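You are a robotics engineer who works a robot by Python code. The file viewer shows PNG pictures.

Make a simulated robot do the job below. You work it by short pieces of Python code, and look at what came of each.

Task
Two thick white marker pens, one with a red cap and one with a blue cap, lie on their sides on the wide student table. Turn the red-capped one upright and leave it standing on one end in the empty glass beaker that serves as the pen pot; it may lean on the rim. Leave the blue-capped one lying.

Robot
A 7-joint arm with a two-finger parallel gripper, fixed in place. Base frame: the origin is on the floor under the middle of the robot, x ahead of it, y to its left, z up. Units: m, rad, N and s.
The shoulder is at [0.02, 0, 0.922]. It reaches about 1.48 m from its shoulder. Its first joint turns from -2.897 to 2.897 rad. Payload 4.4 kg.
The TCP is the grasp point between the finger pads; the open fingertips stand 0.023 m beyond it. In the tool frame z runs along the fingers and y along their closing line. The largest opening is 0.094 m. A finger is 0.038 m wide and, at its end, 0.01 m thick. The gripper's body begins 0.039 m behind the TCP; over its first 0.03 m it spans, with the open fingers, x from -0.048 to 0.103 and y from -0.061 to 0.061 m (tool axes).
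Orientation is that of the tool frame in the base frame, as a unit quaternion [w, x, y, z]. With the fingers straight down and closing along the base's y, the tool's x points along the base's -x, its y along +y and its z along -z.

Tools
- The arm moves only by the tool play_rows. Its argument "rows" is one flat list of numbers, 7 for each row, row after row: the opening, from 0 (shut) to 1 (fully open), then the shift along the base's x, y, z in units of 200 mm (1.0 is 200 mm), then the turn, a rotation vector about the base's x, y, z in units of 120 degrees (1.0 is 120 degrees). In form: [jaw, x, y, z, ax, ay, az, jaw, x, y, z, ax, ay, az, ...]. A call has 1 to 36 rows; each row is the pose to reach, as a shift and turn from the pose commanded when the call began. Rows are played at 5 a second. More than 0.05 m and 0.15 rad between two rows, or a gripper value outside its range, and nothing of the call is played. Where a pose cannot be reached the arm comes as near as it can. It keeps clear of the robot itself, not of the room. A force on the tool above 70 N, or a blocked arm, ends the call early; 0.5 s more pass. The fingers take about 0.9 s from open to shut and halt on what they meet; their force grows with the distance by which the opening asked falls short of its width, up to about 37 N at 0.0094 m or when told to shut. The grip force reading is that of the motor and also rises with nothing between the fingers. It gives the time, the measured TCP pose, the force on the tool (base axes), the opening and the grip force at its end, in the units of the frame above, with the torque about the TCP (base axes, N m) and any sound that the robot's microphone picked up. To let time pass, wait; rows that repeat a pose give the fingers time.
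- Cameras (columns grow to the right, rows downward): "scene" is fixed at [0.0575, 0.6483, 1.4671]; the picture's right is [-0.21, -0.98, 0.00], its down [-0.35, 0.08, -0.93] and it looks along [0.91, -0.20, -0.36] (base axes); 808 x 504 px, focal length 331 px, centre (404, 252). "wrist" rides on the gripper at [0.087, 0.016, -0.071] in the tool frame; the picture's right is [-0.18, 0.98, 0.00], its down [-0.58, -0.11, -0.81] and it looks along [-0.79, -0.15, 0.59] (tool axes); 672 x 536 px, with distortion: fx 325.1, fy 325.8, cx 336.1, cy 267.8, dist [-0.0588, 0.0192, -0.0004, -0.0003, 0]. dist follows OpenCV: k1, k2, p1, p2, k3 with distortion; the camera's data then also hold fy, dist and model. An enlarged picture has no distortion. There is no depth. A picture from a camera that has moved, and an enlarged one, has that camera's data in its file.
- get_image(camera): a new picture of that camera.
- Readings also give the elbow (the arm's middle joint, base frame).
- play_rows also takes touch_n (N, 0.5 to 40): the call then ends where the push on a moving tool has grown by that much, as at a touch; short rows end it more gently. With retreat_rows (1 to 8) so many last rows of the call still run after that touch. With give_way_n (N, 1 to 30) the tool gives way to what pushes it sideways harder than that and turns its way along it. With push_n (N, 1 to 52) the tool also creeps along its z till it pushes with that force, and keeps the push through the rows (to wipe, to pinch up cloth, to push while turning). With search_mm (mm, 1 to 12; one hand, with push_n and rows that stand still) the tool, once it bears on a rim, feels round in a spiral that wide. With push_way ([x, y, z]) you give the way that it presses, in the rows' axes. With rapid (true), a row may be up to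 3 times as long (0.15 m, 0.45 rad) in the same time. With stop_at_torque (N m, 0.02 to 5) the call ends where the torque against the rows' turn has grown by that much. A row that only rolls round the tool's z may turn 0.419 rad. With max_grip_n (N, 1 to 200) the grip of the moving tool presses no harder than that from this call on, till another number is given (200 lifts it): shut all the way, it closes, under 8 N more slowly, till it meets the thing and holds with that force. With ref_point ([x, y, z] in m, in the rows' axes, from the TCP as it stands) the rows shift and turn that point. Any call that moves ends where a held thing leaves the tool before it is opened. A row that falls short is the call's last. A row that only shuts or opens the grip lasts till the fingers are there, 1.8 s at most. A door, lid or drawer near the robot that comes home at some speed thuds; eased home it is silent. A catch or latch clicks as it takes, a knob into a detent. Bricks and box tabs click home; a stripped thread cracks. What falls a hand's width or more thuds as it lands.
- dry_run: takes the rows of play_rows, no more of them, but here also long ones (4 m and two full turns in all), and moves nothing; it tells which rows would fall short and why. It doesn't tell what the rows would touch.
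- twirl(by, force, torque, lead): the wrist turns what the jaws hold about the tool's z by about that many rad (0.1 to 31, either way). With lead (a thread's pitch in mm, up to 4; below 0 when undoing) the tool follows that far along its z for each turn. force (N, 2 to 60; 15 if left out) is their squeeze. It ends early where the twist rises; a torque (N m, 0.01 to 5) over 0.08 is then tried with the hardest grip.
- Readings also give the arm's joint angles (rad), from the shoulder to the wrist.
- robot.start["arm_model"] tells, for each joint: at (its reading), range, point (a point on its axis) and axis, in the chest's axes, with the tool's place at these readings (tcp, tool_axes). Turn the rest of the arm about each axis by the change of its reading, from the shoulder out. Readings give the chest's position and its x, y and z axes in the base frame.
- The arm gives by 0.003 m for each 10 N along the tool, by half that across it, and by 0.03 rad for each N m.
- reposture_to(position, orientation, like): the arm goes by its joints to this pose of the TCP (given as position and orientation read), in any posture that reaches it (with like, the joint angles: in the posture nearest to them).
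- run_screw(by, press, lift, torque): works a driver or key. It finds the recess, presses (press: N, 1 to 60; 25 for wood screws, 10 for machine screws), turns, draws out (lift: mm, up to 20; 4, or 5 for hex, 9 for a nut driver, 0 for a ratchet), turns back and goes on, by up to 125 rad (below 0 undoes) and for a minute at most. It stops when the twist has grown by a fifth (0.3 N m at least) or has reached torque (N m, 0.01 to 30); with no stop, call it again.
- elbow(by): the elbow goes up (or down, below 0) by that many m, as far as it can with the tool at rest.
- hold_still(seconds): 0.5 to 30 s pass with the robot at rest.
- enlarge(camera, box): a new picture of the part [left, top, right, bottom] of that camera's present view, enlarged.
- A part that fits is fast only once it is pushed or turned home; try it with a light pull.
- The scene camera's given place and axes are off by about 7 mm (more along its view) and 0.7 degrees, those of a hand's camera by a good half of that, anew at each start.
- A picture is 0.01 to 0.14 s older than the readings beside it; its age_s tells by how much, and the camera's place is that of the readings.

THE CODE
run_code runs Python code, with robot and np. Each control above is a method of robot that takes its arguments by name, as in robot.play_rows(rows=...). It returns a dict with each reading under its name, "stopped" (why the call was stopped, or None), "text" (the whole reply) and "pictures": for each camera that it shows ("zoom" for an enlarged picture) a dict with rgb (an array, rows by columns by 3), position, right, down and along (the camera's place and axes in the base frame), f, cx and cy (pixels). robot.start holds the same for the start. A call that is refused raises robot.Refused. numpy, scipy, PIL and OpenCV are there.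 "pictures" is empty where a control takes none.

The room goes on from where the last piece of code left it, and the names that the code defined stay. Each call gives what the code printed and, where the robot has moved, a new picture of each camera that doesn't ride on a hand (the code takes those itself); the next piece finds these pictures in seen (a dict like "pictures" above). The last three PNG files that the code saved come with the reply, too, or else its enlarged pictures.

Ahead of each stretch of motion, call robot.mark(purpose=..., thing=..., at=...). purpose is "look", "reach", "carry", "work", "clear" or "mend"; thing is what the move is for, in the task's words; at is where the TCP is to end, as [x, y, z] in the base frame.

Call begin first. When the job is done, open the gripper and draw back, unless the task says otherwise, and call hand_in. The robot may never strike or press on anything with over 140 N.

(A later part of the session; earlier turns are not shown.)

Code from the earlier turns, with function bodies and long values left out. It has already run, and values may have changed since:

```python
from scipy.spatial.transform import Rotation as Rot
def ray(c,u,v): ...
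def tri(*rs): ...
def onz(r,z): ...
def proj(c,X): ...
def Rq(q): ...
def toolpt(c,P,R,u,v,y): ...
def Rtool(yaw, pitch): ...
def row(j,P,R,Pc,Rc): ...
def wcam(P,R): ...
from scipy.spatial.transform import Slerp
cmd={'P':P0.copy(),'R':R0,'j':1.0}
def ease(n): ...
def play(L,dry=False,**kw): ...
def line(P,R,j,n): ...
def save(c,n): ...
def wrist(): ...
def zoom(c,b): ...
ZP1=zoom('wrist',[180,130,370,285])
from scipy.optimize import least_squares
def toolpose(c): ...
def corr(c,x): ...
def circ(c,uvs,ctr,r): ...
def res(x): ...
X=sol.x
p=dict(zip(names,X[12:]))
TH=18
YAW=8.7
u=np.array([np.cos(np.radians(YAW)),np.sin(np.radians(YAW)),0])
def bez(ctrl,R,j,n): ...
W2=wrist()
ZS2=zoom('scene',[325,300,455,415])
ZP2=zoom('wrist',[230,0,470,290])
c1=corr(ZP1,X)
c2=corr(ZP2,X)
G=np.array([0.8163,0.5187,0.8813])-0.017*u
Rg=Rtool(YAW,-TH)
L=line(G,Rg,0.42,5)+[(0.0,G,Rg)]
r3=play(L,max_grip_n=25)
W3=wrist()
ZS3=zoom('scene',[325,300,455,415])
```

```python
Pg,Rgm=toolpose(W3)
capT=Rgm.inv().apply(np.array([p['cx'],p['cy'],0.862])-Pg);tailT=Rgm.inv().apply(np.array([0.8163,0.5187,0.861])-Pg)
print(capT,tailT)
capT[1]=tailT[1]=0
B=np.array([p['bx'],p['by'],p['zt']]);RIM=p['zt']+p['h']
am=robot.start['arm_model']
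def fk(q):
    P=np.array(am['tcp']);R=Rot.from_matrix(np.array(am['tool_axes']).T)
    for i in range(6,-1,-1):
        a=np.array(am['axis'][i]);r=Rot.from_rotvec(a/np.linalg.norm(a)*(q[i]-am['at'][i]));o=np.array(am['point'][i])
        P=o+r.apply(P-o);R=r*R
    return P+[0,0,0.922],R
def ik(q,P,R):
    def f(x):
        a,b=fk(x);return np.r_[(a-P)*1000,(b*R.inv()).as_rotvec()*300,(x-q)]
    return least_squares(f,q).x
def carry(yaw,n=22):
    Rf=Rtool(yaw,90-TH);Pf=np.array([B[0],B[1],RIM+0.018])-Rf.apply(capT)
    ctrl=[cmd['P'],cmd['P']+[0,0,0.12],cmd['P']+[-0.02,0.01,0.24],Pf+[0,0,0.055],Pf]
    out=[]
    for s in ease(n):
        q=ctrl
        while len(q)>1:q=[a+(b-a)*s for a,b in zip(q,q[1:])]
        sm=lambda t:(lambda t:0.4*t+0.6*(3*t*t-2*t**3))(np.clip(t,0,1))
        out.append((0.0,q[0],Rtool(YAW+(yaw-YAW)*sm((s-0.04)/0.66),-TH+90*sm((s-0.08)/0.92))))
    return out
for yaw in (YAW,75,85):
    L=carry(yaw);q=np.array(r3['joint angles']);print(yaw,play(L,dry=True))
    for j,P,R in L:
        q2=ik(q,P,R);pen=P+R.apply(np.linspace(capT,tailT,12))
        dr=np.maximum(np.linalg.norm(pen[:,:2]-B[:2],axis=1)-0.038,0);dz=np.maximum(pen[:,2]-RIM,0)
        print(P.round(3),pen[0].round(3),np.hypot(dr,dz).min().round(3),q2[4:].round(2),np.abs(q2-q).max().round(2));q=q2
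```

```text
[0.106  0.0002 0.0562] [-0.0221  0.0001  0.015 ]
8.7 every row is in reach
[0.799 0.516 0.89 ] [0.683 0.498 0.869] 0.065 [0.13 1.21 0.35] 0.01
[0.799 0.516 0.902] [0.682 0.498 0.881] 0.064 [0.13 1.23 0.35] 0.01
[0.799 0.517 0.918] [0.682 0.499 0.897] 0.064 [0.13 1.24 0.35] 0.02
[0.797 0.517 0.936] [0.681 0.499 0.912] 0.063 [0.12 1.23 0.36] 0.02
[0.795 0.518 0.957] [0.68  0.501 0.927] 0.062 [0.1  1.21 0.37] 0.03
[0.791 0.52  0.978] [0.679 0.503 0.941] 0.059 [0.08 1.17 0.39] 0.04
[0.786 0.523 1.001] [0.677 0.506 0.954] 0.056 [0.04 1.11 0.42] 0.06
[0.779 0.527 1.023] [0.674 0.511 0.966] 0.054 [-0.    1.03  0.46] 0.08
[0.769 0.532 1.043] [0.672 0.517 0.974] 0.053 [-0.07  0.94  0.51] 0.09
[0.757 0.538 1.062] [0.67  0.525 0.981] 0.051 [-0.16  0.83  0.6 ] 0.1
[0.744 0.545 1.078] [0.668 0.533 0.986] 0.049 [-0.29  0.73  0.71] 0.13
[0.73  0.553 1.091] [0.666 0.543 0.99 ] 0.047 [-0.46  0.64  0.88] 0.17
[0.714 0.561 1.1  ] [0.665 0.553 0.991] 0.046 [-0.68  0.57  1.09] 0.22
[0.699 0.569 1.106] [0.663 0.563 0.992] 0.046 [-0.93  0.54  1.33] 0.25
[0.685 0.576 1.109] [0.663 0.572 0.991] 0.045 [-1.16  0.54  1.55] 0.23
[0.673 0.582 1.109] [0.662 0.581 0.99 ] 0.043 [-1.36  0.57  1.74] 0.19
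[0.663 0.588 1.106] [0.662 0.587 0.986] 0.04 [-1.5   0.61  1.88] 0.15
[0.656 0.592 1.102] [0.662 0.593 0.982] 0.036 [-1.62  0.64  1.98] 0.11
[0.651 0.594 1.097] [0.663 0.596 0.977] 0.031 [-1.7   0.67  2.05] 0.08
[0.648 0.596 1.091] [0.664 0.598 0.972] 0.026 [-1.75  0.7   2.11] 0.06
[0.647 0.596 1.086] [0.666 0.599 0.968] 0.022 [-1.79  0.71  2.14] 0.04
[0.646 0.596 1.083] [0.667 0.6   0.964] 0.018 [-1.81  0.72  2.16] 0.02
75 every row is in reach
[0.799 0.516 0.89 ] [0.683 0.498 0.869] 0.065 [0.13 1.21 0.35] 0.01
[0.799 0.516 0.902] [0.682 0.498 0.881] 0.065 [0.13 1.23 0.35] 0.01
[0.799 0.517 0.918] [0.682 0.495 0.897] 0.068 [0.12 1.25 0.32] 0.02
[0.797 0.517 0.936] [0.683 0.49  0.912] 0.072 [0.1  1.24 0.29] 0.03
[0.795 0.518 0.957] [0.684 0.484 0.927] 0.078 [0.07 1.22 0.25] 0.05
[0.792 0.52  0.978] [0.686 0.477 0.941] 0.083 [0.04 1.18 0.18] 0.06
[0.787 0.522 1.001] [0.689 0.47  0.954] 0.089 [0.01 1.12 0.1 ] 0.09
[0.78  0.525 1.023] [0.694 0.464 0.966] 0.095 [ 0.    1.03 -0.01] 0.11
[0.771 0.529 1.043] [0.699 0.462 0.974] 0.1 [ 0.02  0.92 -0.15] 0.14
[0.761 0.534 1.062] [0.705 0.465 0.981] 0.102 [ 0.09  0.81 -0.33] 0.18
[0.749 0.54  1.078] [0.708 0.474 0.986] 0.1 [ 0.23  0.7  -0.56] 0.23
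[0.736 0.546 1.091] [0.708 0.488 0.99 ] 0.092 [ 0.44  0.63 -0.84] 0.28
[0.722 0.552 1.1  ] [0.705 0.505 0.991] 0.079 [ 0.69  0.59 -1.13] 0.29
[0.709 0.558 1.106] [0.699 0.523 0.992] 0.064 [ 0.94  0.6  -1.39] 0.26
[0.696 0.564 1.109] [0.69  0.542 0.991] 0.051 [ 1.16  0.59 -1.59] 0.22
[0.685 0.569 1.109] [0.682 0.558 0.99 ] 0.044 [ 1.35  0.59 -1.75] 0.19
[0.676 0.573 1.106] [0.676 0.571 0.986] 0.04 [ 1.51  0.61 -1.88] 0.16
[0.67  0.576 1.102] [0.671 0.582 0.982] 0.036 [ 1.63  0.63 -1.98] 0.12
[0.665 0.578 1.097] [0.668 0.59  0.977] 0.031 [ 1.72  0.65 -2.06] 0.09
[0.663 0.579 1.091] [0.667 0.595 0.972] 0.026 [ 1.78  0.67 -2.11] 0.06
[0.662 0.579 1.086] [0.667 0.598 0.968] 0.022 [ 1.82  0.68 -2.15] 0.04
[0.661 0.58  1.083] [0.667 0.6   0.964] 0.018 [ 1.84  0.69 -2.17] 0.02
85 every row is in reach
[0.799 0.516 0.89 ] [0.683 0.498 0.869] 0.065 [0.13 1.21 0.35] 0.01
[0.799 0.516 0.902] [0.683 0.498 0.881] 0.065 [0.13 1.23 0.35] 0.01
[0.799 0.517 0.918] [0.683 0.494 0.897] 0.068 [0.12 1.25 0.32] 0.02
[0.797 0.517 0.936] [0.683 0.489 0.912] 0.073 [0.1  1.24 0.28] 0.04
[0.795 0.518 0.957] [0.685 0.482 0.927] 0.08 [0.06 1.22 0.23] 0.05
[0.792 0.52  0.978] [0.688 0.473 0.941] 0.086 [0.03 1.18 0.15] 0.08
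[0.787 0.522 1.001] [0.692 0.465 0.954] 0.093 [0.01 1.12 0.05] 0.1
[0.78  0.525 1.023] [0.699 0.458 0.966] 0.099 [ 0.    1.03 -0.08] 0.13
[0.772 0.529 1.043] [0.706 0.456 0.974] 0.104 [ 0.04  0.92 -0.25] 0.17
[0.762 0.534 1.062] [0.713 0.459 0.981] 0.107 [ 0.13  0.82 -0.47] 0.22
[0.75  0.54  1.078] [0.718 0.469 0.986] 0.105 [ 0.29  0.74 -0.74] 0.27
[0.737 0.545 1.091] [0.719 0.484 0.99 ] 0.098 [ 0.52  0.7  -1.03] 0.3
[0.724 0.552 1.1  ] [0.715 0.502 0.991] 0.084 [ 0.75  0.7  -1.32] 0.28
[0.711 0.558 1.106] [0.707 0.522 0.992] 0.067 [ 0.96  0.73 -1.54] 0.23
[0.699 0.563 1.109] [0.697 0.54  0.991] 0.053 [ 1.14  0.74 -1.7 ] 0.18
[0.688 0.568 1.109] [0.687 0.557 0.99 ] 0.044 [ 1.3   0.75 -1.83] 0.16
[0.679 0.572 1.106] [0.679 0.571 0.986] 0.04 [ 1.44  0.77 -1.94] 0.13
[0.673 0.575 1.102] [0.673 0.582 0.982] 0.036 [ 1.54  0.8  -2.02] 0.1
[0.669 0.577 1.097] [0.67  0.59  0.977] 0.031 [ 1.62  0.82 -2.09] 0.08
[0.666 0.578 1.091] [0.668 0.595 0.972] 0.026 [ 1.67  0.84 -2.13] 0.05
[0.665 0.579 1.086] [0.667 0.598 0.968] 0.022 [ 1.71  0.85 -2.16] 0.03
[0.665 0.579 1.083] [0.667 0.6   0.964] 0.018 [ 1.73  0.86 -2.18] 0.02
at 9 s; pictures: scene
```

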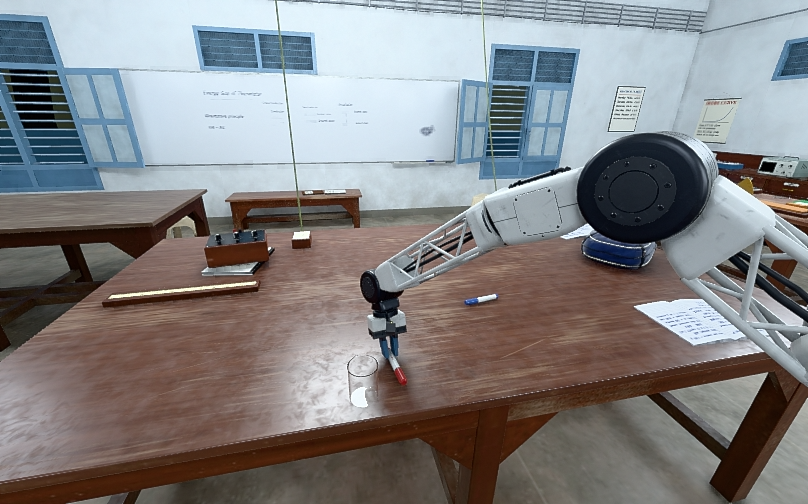

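```python
L=carry(75,26)
print(max((b[2]*a[2].inv()).magnitude() for a,b in zip(L,L[1:])))
Rf=L[-1][2];Pend=B+[0,0,0.002]-Rf.apply(capT);print(Pend)
robot.mark(purpose='carry',thing='red-capped marker pen',at=Pend.tolist())
r4=play(L)
W4=wrist();save(W4,'w4.png')
ZS4=zoom('scene',[290,275,470,415]);save(ZS4,'zs4.png')
P4,R4=toolpose(W4);print(P4,proj(corr(ZS4,X),P4+R4.apply([capT,tailT])))
```

```text
0.1581534021842321
[0.6614 0.5796 0.9721]
Traceback (most recent call last):
  File "code13", line 5, in <module>
    r4=play(L)
  File "code6", line 10, in play
    r=robot.play_rows(rows=rows,**kw)
Refused: row 11 steps farther than a row can; nothing moved
at 9 s; pictures: scene
```

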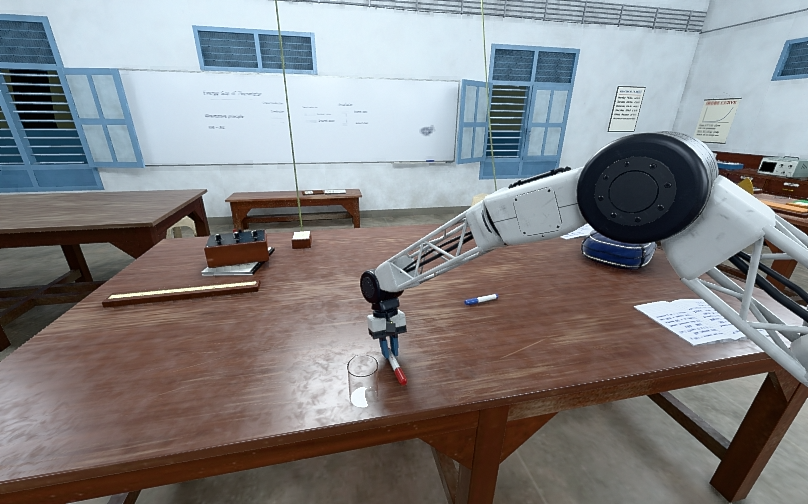

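```python
L=carry(75,29)
print(max((b[2]*a[2].inv()).magnitude() for a,b in zip(L,L[1:])))
robot.mark(purpose='carry',thing='red-capped marker pen',at=Pend.tolist())
r4=play(L)
W4=wrist();save(W4,'w4.png')
ZS4=zoom('scene',[290,275,470,415]);save(ZS4,'zs4.png')
P4,R4=toolpose(W4);print(P4,proj(corr(ZS4,X),P4+R4.apply([capT,tailT])))
```

```text
0.14224246393958534
time_s: 15.1
position: [0.6613, 0.5818, 1.0819]
orientation: [0.466, -0.492, 0.642, 0.358]
ft_force: [-0.4, 0.3, -0.5]
wrist_torque: [-0.07, -0.01, 0.03]
opening: 0.0157
finger_force: 21.0
joint angles: [-0.611, -0.175, 0.902, 1.491, 1.876, 0.695, -2.213]
elbow: [0.1864, 0.1189, 1.474]
joints allow a turn about the tool's z of: [5.411, -1.222]
chest position: [0.0003, -0.0003, 0.922]
chest axes: [[1.0, 0.0, 0.0], [0.0, 1.0, 0.0], [0.0, 0.0, 1.0]]
[0.6611 0.5803 1.0834] [[339.9323 303.0705]
 [329.8512 116.9289]]
at 15 s; pictures: scene, w4.png, zs4.png
```

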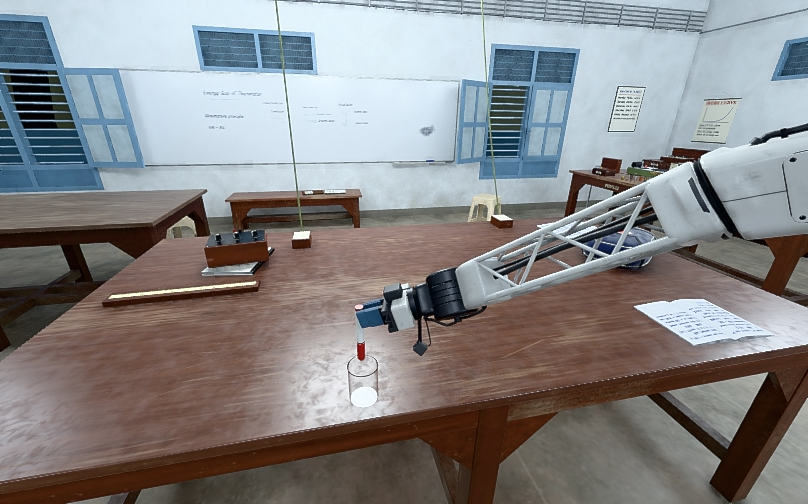

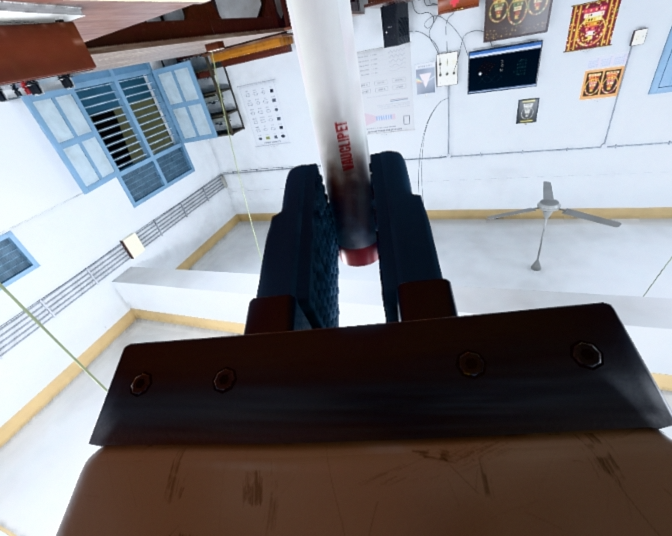

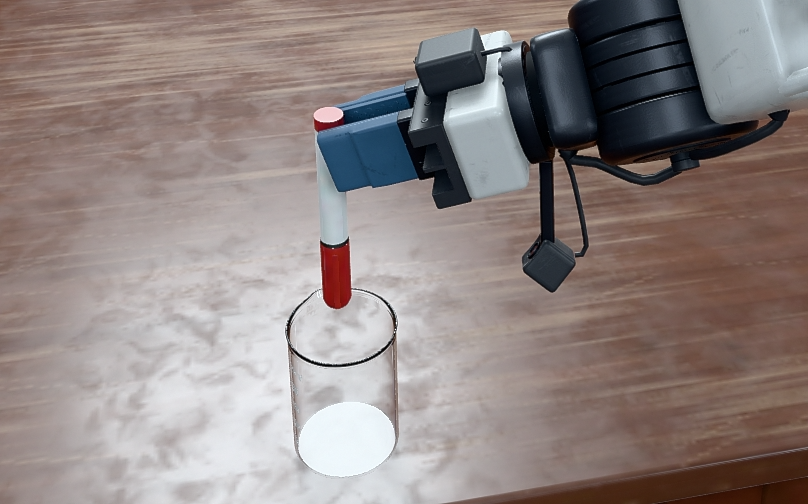

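```python
c=corr(ZS4,X)
low=[P4+R4.apply(toolpt(c,P4,R4,553,292,y)) for y in(0.01,0.02,0.03)]
print(low,R4.apply(tailT-capT))
drop=P4[2]-Pend[2];clr=min(l[2] for l in low)-drop-p['zt'];print('camera clearance',clr)
assert clr>0.012
robot.mark(purpose='carry',thing='red-capped marker pen',at=Pend.tolist())
r5=play(line(Pend+[0,0,0.008],Rf,0.0,8))
if not r5['stopped']:
    r6=play([(0.0,Pend+[0,0,0.008-0.0015*k],Rf) for k in range(1,9)],touch_n=1.5)
W5=wrist();save(W5,'w5.png')
ZS5=zoom('scene',[310,310,470,420]);save(ZS5,'zs5.png')
P5,R5=toolpose(W5);print(P5,P5+R5.apply([capT,tailT]))
```

```text
[array([0.6219, 0.4743, 0.9885]), array([0.6123, 0.4772, 0.9966]), array([0.6027, 0.48  , 1.0048])] [0.0005 0.0008 0.1345]
camera clearance 0.025230127743321118
time_s: 17.2
position: [0.6618, 0.5817, 0.9796]
orientation: [0.465, -0.493, 0.643, 0.358]
ft_force: [-0.2, 0.0, -0.7]
wrist_torque: [-0.05, -0.01, 0.02]
opening: 0.0157
finger_force: 21.4
joint angles: [-0.611, -0.129, 1.011, 1.461, 2.007, 0.74, -2.388]
elbow: [0.2234, 0.1407, 1.4341]
joints allow a turn about the tool's z of: [5.585, -0.873]
chest position: [0.0003, -0.0003, 0.922]
chest axes: [[1.0, 0.0, 0.0], [0.0, 1.0, 0.0], [0.0, 0.0, 1.0]]
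time_s: 19.1
position: [0.6622, 0.5815, 0.9724]
orientation: [0.465, -0.493, 0.643, 0.358]
ft_force: [0.6, -0.6, 0.0]
wrist_torque: [0.0, 0.01, -0.01]
opening: 0.0157
finger_force: 21.1
joint angles: [-0.611, -0.124, 1.021, 1.456, 2.016, 0.744, -2.4]
elbow: [0.2264, 0.145, 1.4308]
joints allow a turn about the tool's z of: [5.585, -0.873]
chest position: [0.0003, -0.0003, 0.922]
chest axes: [[1.0, 0.0, 0.0], [0.0, 1.0, 0.0], [0.0, 0.0, 1.0]]
stopped in row 7: the force on the tool changed by as much as was asked; the commanded pose now lies on the row's line, as far along as the tool got
[0.6623 0.5802 0.9718] [[0.6673 0.6001 0.8537]
 [0.6678 0.6006 0.9882]]
at 19 s; pictures: scene, w5.png, zs5.png
```

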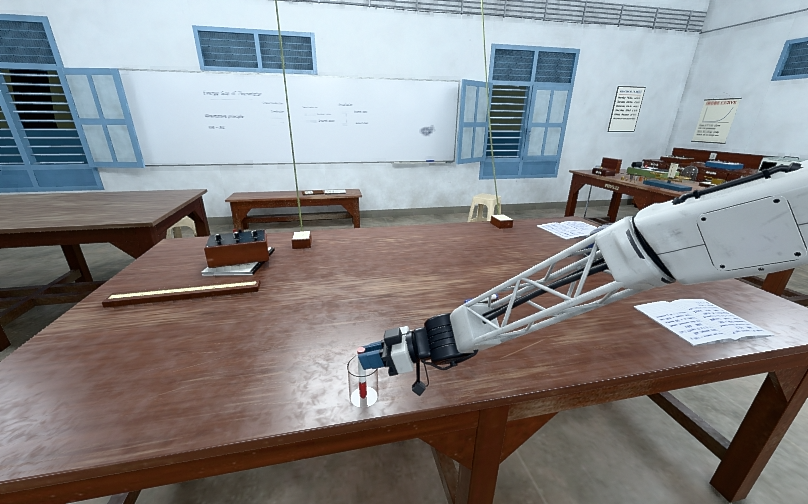

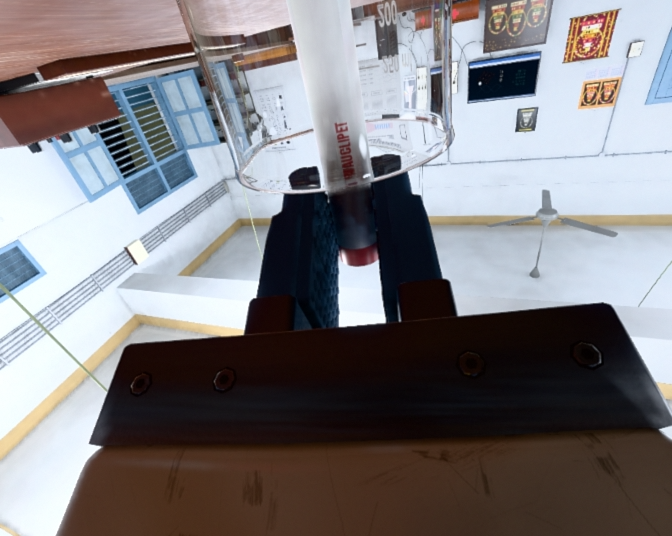

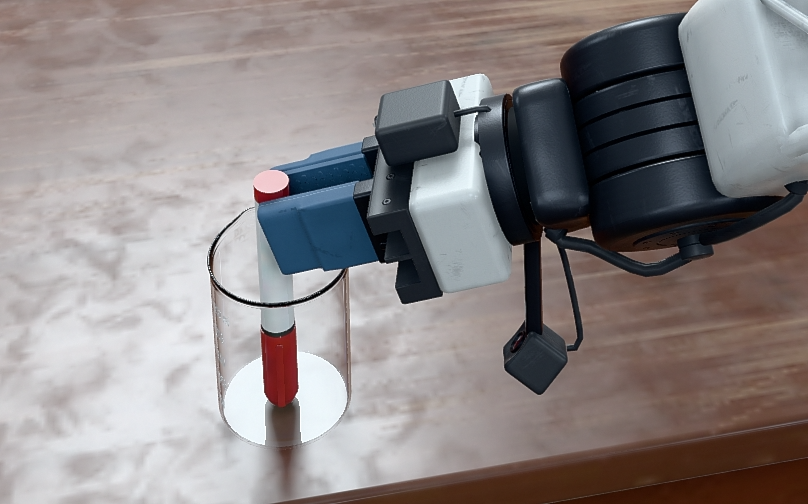

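```python
Pc=cmd['P'].copy();Rc=cmd['R'];back=-Rc.apply([0,0,1])
Pout=Pc+0.11*back+[0,0,0.09]
robot.mark(purpose='clear',thing='red-capped marker pen',at=Pout.tolist())
L=[(0.33,Pc,Rc)]+[(0.33+0.67*float(np.clip((s-0.2)/0.7,0,1)),Pc+(Pout-Pc)*s,Rc) for s in ease(10)]
r7=play(L)
ZS6=zoom('scene',[320,330,440,420]);save(ZS6,'zs6.png')
ZS7=zoom('scene',[140,200,540,450]);save(ZS7,'zs7.png')
```

```text
time_s: 22.1
position: [0.6362, 0.4785, 1.0956]
orientation: [0.466, -0.492, 0.642, 0.359]
ft_force: [-0.3, 0.5, -0.8]
wrist_torque: [0.01, -0.04, 0.0]
opening: 0.0943
finger_force: 0.2
joint angles: [-0.506, -0.309, 0.916, 1.621, 1.803, 0.782, -2.199]
elbow: [0.1318, 0.0625, 1.4937]
joints allow a turn about the tool's z of: [5.411, -1.222]
chest position: [0.0003, -0.0003, 0.922]
chest axes: [[1.0, 0.0, 0.0], [0.0, 1.0, 0.0], [0.0, 0.0, 1.0]]
at 22 s; pictures: scene, zs6.png, zs7.png
```

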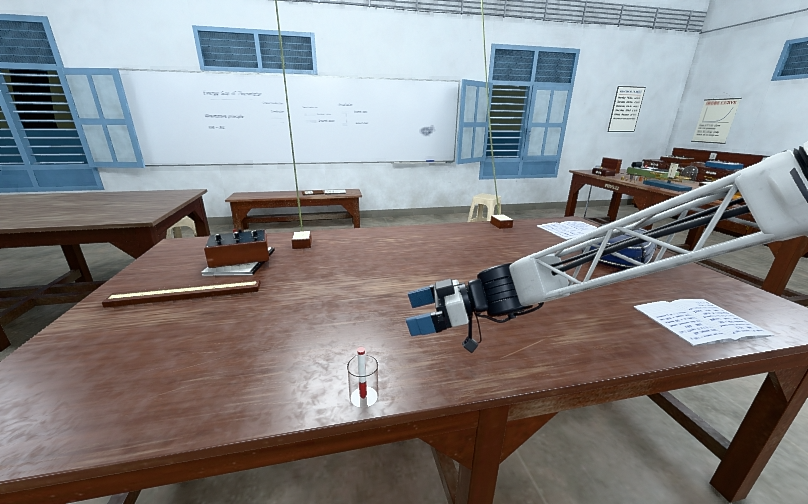

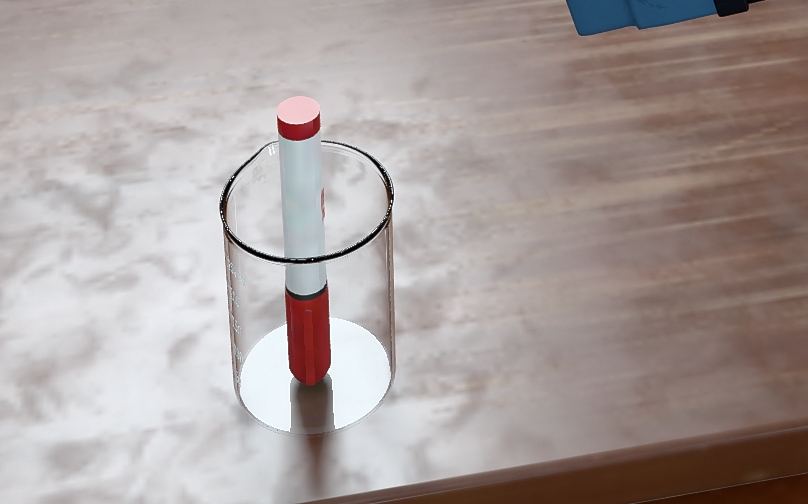

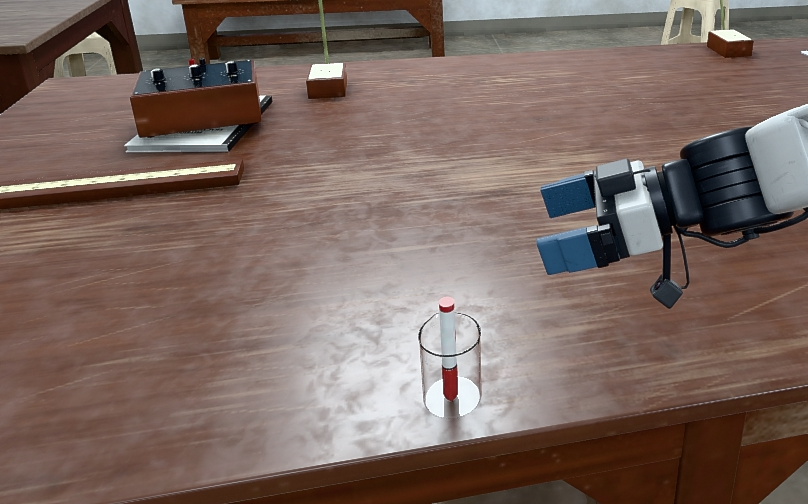

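Request:
hand_in()

```text
Handed in.
```

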